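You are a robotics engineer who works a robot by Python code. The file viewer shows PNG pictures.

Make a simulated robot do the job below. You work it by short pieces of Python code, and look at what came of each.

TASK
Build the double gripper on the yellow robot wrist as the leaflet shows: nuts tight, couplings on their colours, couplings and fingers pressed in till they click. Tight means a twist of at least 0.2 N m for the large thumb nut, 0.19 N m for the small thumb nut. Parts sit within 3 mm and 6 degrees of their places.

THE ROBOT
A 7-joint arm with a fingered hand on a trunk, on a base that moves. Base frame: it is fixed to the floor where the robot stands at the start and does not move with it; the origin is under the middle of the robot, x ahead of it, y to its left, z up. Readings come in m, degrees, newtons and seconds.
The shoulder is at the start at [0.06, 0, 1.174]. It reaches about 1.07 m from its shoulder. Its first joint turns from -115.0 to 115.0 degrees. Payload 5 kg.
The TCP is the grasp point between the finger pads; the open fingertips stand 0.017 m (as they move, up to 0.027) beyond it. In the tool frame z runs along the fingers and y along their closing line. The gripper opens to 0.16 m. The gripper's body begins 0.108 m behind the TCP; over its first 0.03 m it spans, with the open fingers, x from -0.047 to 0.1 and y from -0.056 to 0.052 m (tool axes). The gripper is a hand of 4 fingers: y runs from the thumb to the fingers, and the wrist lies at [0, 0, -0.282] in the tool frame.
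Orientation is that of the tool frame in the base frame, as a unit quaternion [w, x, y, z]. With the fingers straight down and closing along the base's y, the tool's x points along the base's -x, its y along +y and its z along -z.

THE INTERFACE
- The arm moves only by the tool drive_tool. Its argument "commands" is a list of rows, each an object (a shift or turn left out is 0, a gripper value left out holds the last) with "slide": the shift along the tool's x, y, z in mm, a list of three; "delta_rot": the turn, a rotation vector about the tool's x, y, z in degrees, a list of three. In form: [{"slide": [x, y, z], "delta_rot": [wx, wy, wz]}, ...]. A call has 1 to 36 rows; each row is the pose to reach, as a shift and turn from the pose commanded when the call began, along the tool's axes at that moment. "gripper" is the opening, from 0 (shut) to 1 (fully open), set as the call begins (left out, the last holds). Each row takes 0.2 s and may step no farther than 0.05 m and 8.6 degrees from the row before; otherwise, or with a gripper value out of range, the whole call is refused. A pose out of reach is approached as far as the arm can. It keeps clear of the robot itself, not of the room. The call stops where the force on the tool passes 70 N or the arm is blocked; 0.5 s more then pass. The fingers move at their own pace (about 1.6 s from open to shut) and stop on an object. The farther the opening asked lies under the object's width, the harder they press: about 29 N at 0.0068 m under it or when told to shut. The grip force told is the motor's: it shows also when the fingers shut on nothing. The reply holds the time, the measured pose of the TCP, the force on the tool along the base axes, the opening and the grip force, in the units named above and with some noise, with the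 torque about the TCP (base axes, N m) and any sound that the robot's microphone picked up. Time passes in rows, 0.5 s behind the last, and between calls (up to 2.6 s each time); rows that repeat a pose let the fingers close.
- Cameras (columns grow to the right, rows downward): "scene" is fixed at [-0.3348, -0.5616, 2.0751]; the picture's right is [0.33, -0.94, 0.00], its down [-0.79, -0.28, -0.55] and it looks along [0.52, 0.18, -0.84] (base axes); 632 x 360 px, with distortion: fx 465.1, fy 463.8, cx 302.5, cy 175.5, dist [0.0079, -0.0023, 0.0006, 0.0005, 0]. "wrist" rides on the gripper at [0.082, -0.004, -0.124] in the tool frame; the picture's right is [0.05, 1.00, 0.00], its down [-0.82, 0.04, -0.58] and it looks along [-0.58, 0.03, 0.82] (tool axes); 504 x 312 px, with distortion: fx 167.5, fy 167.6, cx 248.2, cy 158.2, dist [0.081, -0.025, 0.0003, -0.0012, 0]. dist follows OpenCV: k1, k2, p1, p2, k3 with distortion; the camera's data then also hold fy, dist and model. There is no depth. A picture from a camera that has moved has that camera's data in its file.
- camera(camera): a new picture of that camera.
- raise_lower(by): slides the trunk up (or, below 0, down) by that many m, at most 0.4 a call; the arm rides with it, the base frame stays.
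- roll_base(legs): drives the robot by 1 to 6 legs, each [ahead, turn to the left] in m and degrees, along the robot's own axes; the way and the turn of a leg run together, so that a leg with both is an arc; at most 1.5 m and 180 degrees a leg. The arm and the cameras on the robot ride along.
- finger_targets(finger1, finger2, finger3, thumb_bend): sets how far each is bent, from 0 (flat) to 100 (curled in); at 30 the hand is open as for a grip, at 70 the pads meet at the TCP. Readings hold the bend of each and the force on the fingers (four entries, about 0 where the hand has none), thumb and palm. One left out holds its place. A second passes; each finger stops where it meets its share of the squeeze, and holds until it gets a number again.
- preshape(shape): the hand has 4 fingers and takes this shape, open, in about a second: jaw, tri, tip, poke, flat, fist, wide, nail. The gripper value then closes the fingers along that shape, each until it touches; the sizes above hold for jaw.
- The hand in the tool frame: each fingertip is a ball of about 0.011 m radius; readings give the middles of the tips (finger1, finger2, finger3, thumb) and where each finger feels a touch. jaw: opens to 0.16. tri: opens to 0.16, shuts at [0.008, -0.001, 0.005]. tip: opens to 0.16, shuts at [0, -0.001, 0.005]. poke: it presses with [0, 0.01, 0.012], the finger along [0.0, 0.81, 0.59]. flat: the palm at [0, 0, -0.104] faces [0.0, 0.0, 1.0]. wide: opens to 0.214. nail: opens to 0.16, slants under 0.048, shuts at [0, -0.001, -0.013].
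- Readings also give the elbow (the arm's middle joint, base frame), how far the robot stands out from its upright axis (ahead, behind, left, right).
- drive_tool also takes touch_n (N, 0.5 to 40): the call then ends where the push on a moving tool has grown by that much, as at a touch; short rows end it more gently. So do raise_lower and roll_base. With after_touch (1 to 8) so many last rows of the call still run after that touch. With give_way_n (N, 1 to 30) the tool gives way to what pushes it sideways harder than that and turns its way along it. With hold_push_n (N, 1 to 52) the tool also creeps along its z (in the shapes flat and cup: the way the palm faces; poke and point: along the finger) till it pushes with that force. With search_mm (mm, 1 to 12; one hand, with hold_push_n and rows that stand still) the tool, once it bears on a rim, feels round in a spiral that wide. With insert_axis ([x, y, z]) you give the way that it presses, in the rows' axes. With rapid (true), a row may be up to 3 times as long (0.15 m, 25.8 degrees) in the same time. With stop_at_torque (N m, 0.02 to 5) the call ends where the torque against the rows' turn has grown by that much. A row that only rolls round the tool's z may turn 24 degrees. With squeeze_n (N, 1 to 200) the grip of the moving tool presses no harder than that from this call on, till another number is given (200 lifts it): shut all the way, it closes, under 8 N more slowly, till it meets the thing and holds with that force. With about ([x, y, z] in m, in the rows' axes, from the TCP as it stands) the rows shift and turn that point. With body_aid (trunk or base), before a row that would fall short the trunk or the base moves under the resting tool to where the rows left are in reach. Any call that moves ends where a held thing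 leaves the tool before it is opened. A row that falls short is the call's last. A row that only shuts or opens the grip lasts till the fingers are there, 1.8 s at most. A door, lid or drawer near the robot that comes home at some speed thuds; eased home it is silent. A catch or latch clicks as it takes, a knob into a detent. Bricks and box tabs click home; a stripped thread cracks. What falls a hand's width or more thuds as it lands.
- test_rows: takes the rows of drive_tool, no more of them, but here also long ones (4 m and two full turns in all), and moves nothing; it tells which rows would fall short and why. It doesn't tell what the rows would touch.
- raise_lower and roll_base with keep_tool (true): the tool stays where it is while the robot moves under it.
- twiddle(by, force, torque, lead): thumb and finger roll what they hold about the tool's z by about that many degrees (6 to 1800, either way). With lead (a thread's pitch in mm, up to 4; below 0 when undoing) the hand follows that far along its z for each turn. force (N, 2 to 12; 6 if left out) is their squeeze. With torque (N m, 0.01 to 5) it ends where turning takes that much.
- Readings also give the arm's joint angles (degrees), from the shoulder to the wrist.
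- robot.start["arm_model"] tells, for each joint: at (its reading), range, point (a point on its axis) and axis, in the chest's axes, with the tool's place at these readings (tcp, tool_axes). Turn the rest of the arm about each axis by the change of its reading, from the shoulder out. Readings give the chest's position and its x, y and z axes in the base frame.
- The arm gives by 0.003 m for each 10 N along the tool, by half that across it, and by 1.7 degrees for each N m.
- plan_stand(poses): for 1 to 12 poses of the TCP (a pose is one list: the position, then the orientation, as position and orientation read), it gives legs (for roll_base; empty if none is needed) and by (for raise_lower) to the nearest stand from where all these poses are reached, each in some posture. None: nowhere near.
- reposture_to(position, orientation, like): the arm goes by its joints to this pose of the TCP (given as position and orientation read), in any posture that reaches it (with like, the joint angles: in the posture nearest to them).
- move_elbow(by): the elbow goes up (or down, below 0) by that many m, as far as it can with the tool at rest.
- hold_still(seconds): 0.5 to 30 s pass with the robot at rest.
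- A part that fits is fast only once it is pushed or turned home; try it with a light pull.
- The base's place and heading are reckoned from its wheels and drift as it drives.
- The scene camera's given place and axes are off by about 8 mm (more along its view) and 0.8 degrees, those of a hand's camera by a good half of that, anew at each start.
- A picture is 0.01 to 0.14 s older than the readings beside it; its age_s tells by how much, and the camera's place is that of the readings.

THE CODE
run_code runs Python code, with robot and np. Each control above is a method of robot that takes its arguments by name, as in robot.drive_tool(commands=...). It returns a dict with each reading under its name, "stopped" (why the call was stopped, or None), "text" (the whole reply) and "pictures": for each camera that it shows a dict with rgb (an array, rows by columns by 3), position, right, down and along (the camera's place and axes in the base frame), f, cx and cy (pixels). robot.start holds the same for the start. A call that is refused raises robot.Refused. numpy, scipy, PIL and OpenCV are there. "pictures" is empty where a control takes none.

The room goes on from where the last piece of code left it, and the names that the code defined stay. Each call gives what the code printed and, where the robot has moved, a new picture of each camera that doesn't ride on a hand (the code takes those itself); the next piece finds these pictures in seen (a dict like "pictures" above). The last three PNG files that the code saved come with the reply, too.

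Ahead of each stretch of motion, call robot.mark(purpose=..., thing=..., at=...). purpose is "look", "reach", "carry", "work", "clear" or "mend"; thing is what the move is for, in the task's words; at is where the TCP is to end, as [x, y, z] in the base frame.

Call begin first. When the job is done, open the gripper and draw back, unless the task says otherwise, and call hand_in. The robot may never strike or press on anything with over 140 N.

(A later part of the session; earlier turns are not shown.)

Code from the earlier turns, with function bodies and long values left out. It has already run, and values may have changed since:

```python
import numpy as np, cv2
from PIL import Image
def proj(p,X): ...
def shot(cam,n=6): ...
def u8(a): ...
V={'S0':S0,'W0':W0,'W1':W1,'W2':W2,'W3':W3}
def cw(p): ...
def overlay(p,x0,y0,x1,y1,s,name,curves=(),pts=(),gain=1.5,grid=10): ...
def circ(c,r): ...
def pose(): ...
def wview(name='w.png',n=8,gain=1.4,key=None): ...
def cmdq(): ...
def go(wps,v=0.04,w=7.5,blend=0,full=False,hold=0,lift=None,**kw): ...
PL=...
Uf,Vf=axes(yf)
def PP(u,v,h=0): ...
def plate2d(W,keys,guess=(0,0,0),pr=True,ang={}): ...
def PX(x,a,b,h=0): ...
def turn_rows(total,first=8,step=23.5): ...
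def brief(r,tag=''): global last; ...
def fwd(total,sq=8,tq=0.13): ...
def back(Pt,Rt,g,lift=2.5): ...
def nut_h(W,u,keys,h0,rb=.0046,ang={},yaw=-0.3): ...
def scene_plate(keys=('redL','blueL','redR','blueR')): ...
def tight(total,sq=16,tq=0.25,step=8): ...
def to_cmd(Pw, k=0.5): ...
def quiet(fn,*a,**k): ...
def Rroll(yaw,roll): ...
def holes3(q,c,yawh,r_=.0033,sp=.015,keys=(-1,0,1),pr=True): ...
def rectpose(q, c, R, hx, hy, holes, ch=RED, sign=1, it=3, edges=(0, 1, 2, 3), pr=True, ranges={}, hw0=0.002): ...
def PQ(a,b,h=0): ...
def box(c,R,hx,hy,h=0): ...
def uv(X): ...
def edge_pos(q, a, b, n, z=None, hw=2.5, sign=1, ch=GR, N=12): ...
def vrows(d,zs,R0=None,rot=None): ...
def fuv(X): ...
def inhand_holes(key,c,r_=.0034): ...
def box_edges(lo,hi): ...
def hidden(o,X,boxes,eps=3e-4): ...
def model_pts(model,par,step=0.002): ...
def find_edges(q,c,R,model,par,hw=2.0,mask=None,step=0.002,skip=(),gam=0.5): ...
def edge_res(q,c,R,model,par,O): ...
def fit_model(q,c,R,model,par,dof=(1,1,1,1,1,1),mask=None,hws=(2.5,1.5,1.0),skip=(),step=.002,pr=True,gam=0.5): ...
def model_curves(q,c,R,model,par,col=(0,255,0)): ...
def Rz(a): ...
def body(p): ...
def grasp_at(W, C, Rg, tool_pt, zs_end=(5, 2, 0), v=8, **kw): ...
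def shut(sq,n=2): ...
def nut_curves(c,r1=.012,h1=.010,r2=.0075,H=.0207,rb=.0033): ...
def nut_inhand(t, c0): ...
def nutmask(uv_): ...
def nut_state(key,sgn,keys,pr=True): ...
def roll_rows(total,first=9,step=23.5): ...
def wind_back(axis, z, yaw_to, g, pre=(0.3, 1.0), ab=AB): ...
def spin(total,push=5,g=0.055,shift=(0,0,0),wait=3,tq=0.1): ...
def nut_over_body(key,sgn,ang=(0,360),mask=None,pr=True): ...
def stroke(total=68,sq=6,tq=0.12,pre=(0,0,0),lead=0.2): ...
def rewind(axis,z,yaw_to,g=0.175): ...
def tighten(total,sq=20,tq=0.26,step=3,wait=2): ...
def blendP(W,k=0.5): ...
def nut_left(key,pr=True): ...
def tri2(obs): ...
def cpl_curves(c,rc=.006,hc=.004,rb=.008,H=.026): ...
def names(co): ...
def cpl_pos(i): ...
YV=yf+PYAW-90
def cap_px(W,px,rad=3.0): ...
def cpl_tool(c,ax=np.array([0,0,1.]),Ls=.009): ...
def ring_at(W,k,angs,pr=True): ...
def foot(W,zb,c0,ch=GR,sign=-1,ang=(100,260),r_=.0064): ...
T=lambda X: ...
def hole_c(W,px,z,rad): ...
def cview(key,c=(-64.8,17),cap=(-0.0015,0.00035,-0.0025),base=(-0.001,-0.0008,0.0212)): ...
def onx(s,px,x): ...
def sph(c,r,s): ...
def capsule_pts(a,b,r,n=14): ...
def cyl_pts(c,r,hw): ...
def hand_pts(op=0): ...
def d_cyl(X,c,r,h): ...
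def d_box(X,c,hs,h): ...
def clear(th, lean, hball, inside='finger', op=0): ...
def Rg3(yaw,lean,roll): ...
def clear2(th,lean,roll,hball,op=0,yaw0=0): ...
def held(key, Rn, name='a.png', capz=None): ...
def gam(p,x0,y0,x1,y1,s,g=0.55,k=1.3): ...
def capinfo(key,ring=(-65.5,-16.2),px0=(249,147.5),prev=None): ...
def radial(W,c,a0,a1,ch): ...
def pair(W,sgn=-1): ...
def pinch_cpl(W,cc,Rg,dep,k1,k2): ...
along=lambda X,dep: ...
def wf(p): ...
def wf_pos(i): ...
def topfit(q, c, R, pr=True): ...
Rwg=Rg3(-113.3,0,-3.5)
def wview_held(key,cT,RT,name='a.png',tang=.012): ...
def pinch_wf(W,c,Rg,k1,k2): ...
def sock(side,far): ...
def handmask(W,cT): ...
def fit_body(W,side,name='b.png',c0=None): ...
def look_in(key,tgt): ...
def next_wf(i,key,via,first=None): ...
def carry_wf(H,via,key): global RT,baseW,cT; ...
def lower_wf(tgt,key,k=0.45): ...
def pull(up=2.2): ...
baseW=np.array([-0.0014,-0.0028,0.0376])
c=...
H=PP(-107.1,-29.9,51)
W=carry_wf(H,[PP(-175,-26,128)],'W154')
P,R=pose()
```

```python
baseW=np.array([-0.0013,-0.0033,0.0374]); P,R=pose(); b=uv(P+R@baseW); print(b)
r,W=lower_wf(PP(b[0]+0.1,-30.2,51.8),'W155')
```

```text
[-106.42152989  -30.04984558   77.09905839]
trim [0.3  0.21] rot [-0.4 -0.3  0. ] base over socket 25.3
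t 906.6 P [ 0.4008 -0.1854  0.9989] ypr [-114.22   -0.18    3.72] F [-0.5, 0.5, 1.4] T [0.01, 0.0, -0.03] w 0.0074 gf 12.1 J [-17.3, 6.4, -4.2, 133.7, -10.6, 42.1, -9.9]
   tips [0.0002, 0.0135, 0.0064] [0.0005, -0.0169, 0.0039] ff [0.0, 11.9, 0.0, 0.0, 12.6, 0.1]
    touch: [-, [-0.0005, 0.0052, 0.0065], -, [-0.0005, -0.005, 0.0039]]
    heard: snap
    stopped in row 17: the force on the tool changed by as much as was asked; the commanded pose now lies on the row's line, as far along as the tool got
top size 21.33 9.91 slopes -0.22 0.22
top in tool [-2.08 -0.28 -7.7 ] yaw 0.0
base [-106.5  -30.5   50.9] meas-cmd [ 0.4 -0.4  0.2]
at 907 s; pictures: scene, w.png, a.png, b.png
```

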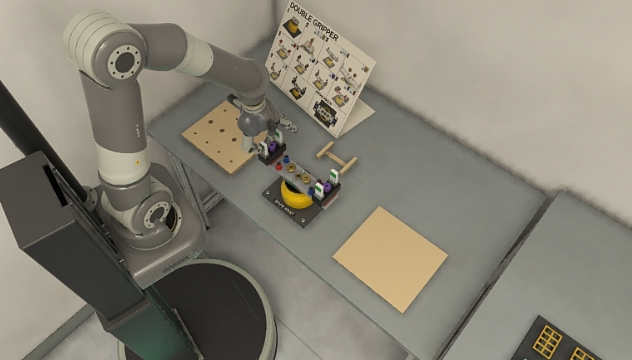

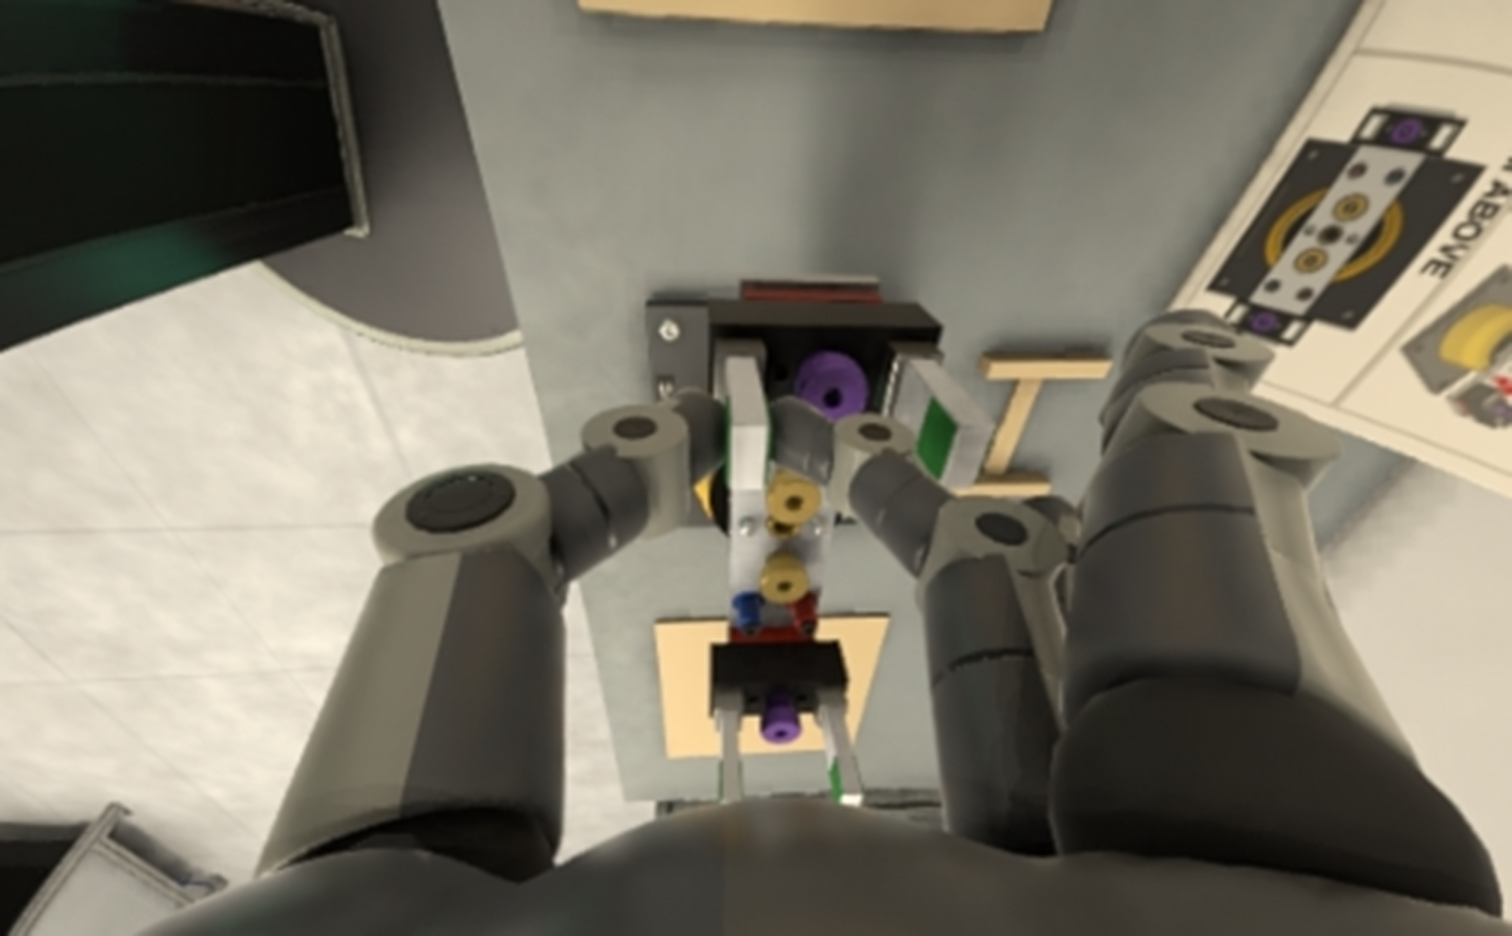

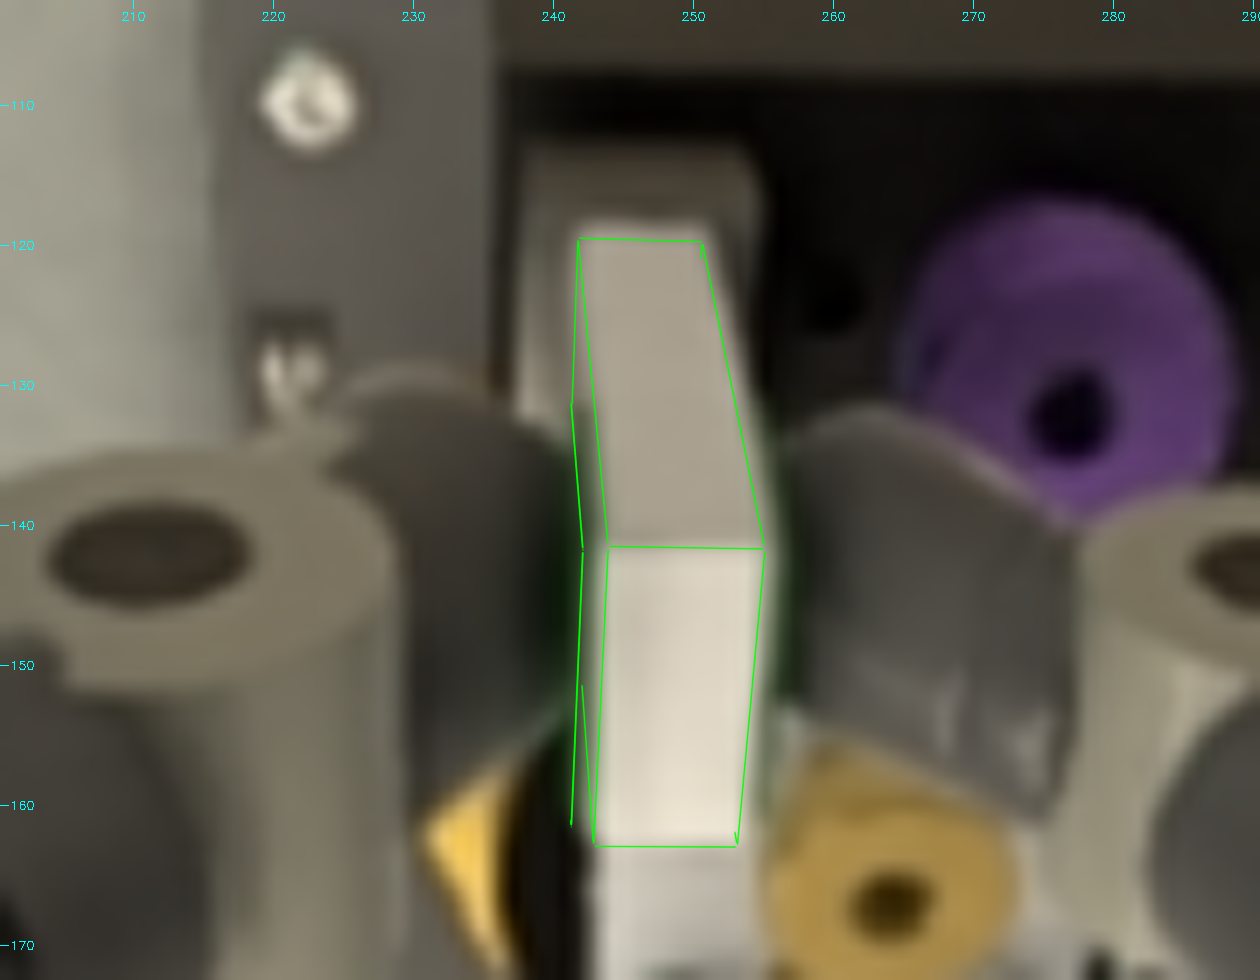

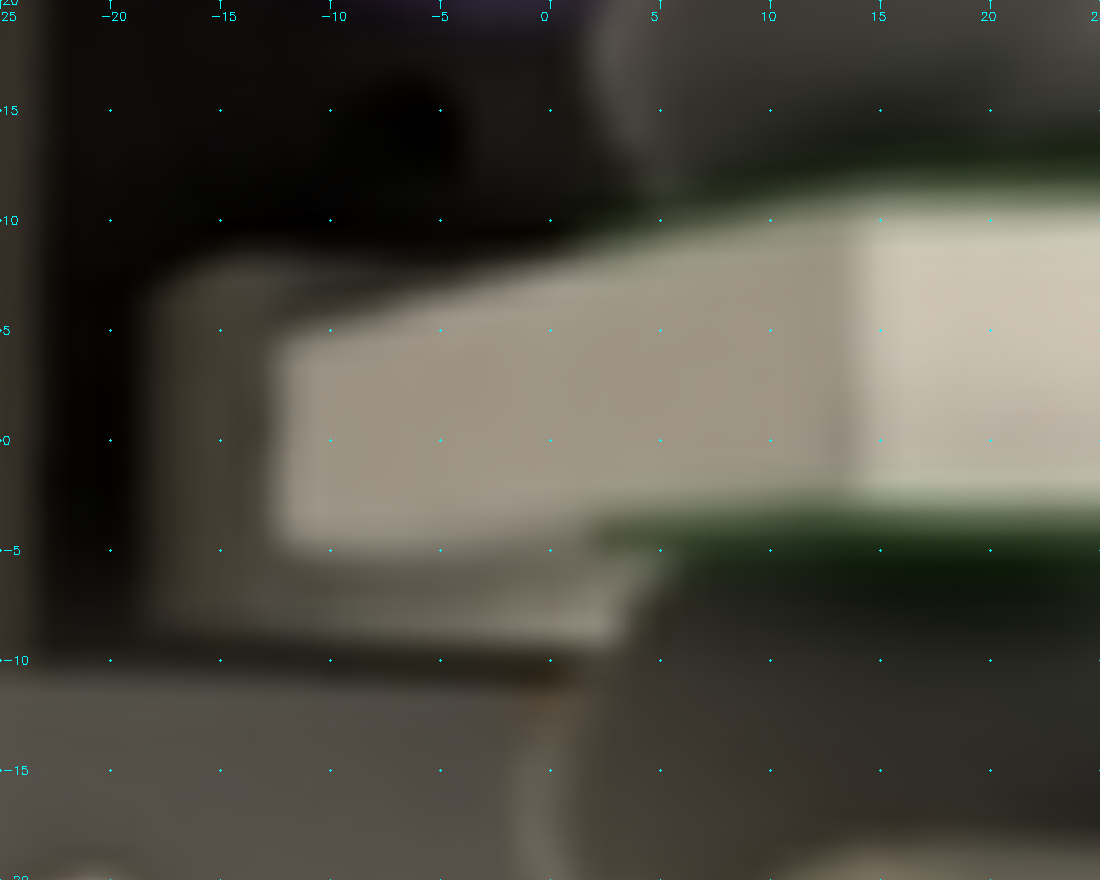

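```python
if pull():
    P0,R0=cmdq(); E=PP(-40,-45,225); Re=Rg3(YV,0,0)
    robot.mark(purpose='clear',thing='white finger',at=E.round(4).tolist())
    r=brief(robot.drive_tool(commands=vrows(np.zeros(3),[1.5,1.5,0,-6,-16,-30,-46]),gripper=0.15))
    r=go([(PP(-90,-35,185),R0),(E,Re)],v=0.03,blend=1.0,gripper=1.0,hold=2)
    W=wview('w.png',16,key='W156')
    S=shot('scene',24); px=proj(S,PP(0,0,20))[0]
    Image.fromarray(gam(S,int(px[0])-62,int(px[1])-55,int(px[0])+62,int(px[1])+62,10,0.9,1.35)).save('a.png')
```

```text
t 907.5 P [ 0.4004 -0.1854  0.9999] ypr [-114.29   -0.22    3.68] F [-1.0, 0.2, -5.9] T [-0.02, -0.02, -0.02] w 0.0068 gf 12.3 J [-17.3, 6.3, -4.2, 133.7, -10.6, 42.3, -9.9]
   tips [0.0002, 0.0135, 0.0064] [-0.0004, -0.0172, 0.0039] ff [0.1, 10.2, 0.0, 0.1, 11.0, 0.0]
    mean force: [-0.58, -0.66, -4.84]
    touch: [-, [0.0006, 0.005, 0.0066], -, [-0.0006, -0.0068, 0.0034]]
 t 909.4 [ 0.4021 -0.1853  1.0463] yaw -114.28 F [0.0, 0.5, -0.2] T [0.02, 0.03, -0.02] w 0.0234 ff 0.0 0.0 J -17.4 -4.0 -11.9  []
t 911.0 P [ 0.3609 -0.2418  1.1349] ypr [-114.12    0.16   -0.18] F [-0.3, -0.5, 0.1] T [-0.02, 0.0, -0.04] w 0.1596 gf 0.1 J [-12.3, -4.6, -9.2, 122.3, -21.2, 73.6, -29.1]
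   tips [-0.0004, 0.0906, 0.0059] [0.0002, -0.0924, 0.0034] ff [0.0, 0.0, 0.0, 0.0, 0.0, 0.0]
    mean force: [-0.28, -0.49, 0.32]
    err to target (mm) [ 1.1 -0.2 -0.6]
at 911 s; pictures: scene, w.png, a.png
```

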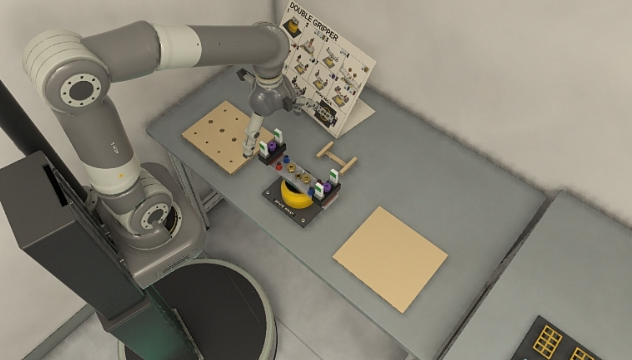

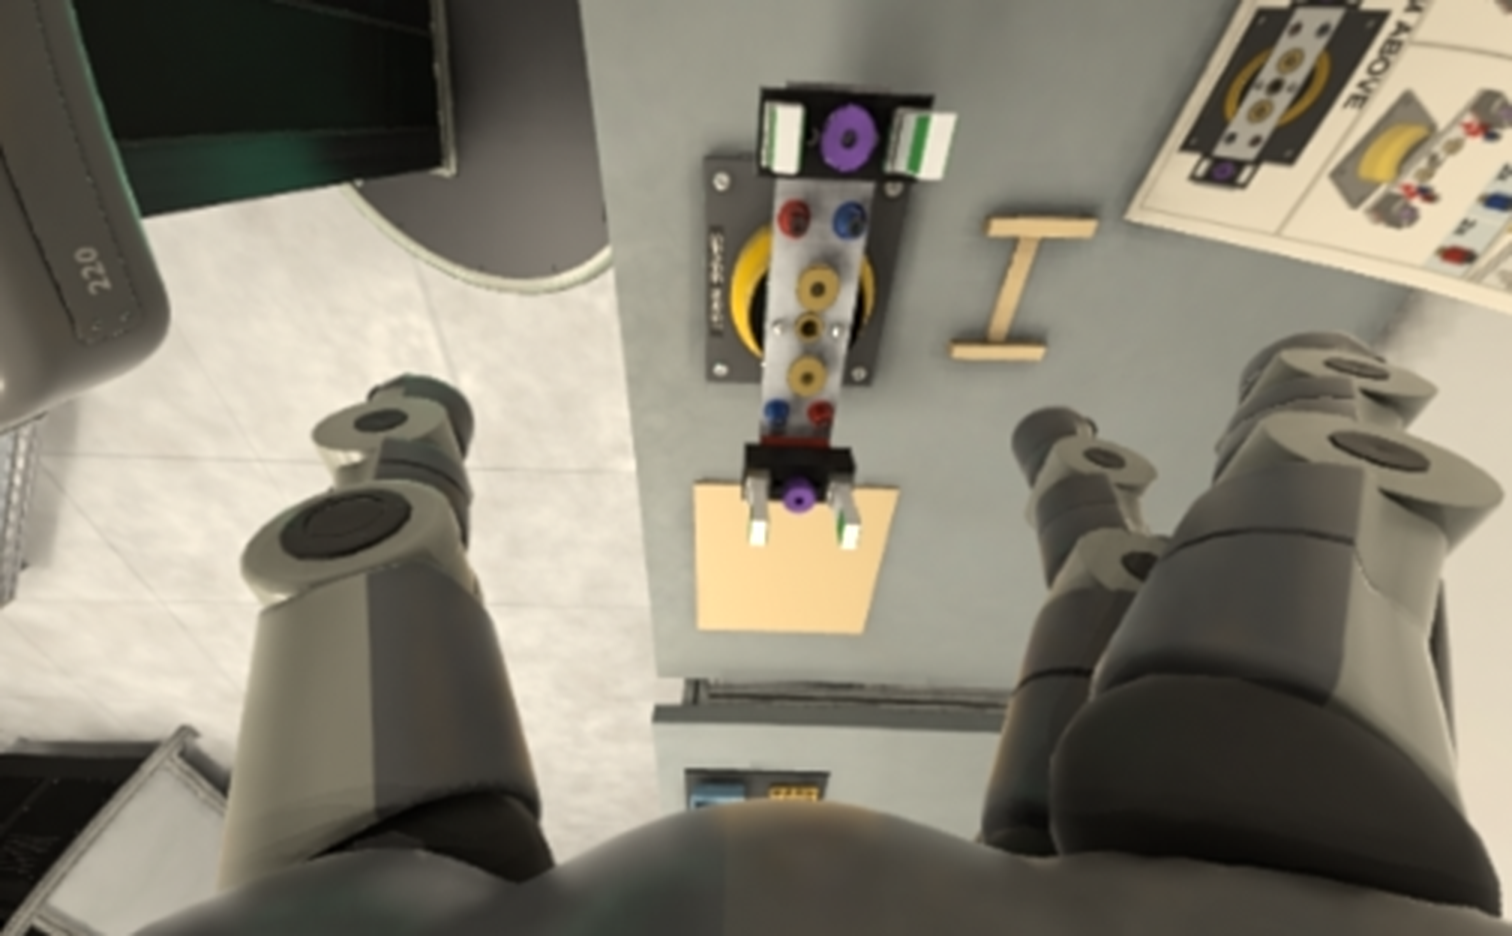

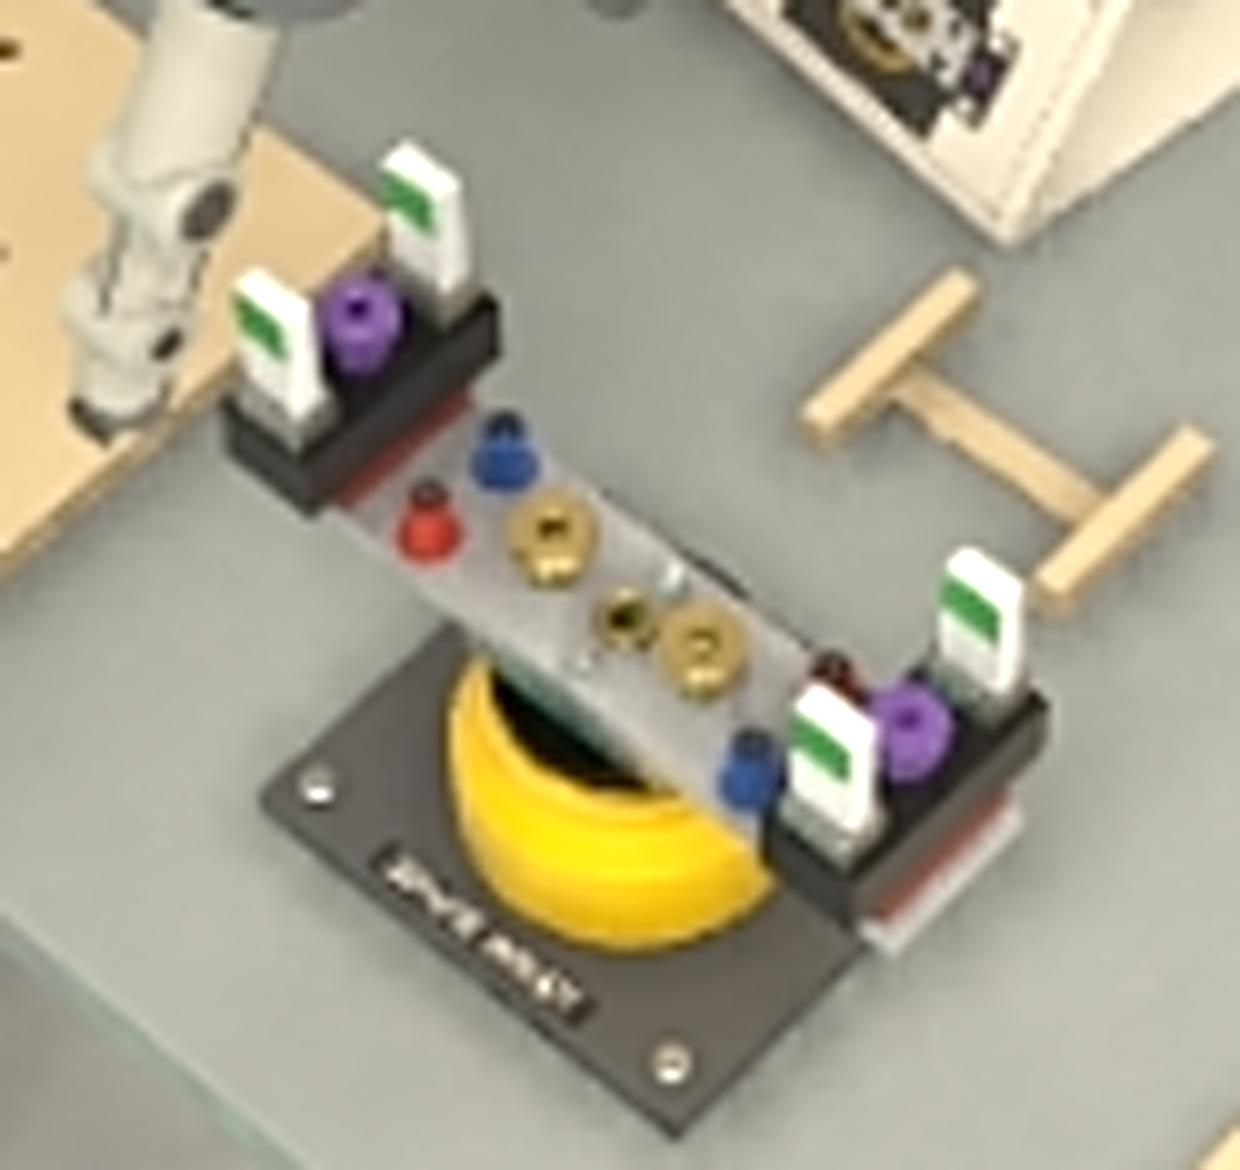

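```python
W=V['W156']; q=cw(W)
cur=[]
for k in ['redL','blueL','redR','blueR']:
    a,b,_=PL[k]; c=PQ(a,b)+Uf*.001; cur+=[(circ(c,.0101),(0,255,0)),(circ(c+[0,0,.023],.0053),(255,255,0))]
px=proj(q,PP(0,0,10))[0]
overlay(q,int(px[0])-50,20,int(px[0])+55,190,7,'a.png',curves=cur,gain=1.5)
# scene camera: dark cap against ring, the same view for the left pair
g=S['rgb'].astype(np.float32)
for k in ['redL','blueL','blueR']:
    a,b,_=PL[k]; p0=proj(S,PQ(a,b))[0]; p1=proj(S,PQ(a,b,23))[0]
    pc=cap_px(S,p1+(np.array([0.,0])),2.0); print(k,'cap seen - expected px',(pc-p1).round(2),'px per 23 mm',(p1-p0).round(2))
S0=V['S0']; Image.fromarray(np.vstack([u8(cv2.resize(np.array(s_['rgb'],np.float32)[0:330,130:500]*1.3,None,fx=2.4,fy=2.4,interpolation=cv2.INTER_CUBIC)) for s_ in (S0,S)])).save('b.png')
```

```text
redL cap seen - expected px [-2.62 -3.37] px per 23 mm [-0.33 -4.34]
blueL cap seen - expected px [-0.24  3.11] px per 23 mm [-0.22 -4.39]
blueR cap seen - expected px [0.33 2.92] px per 23 mm [ 0.11 -4.13]
at 911 s; pictures: a.png, b.png
```

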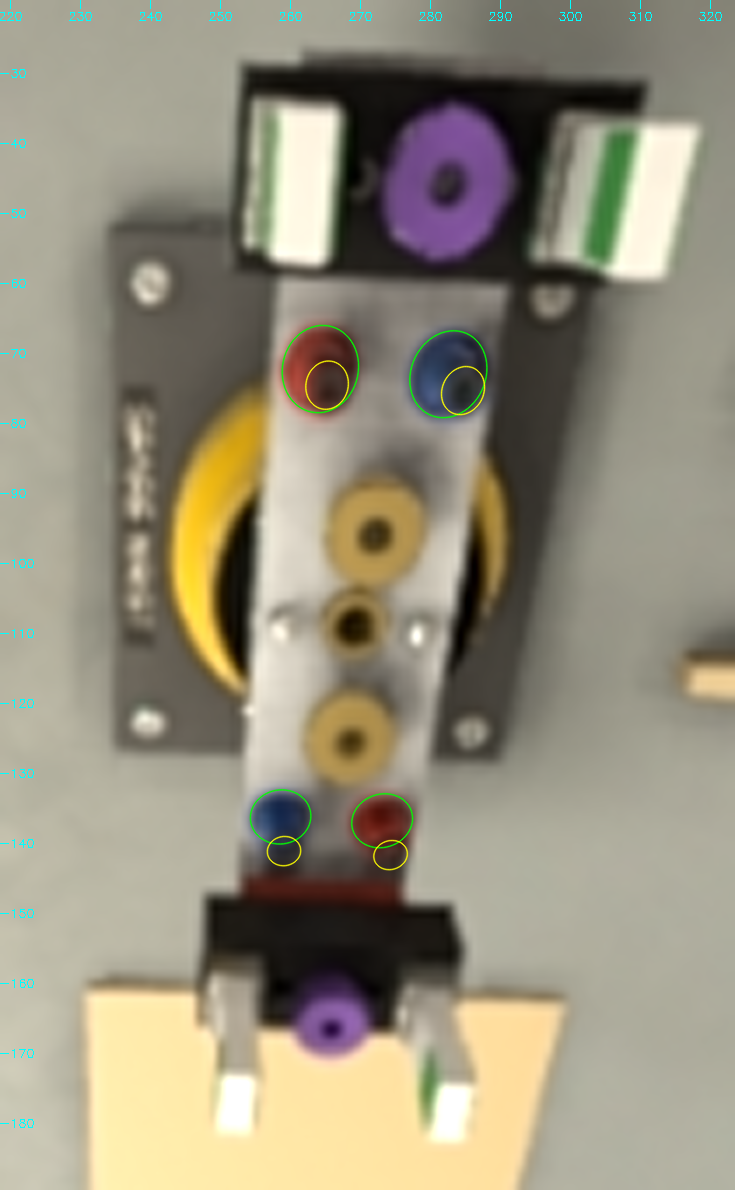

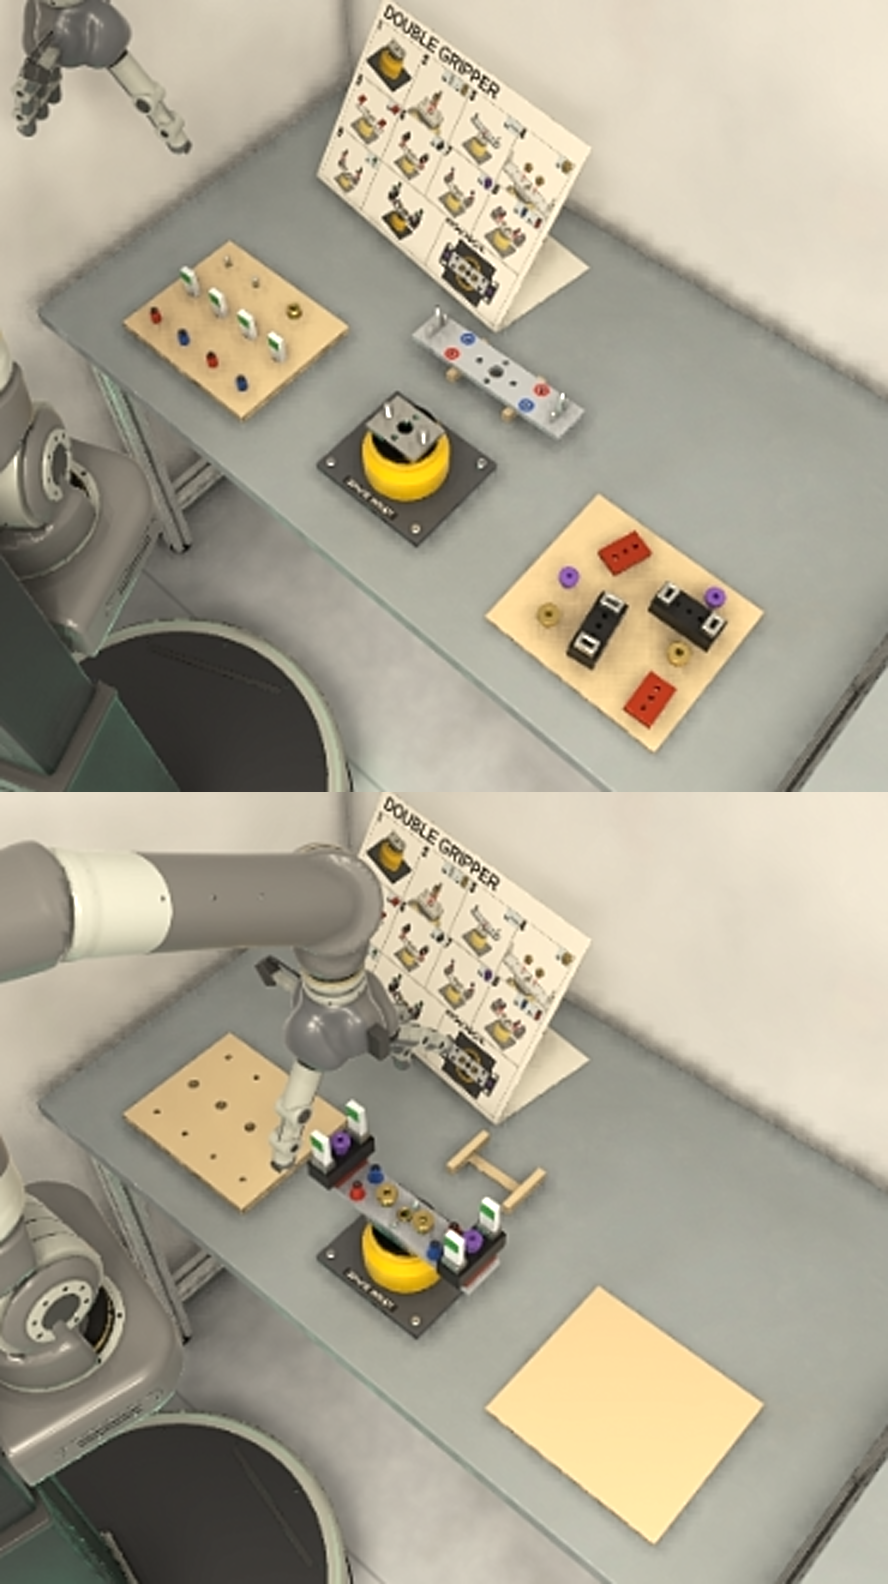

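Request:
hand_in()

```text
Handed in.
```

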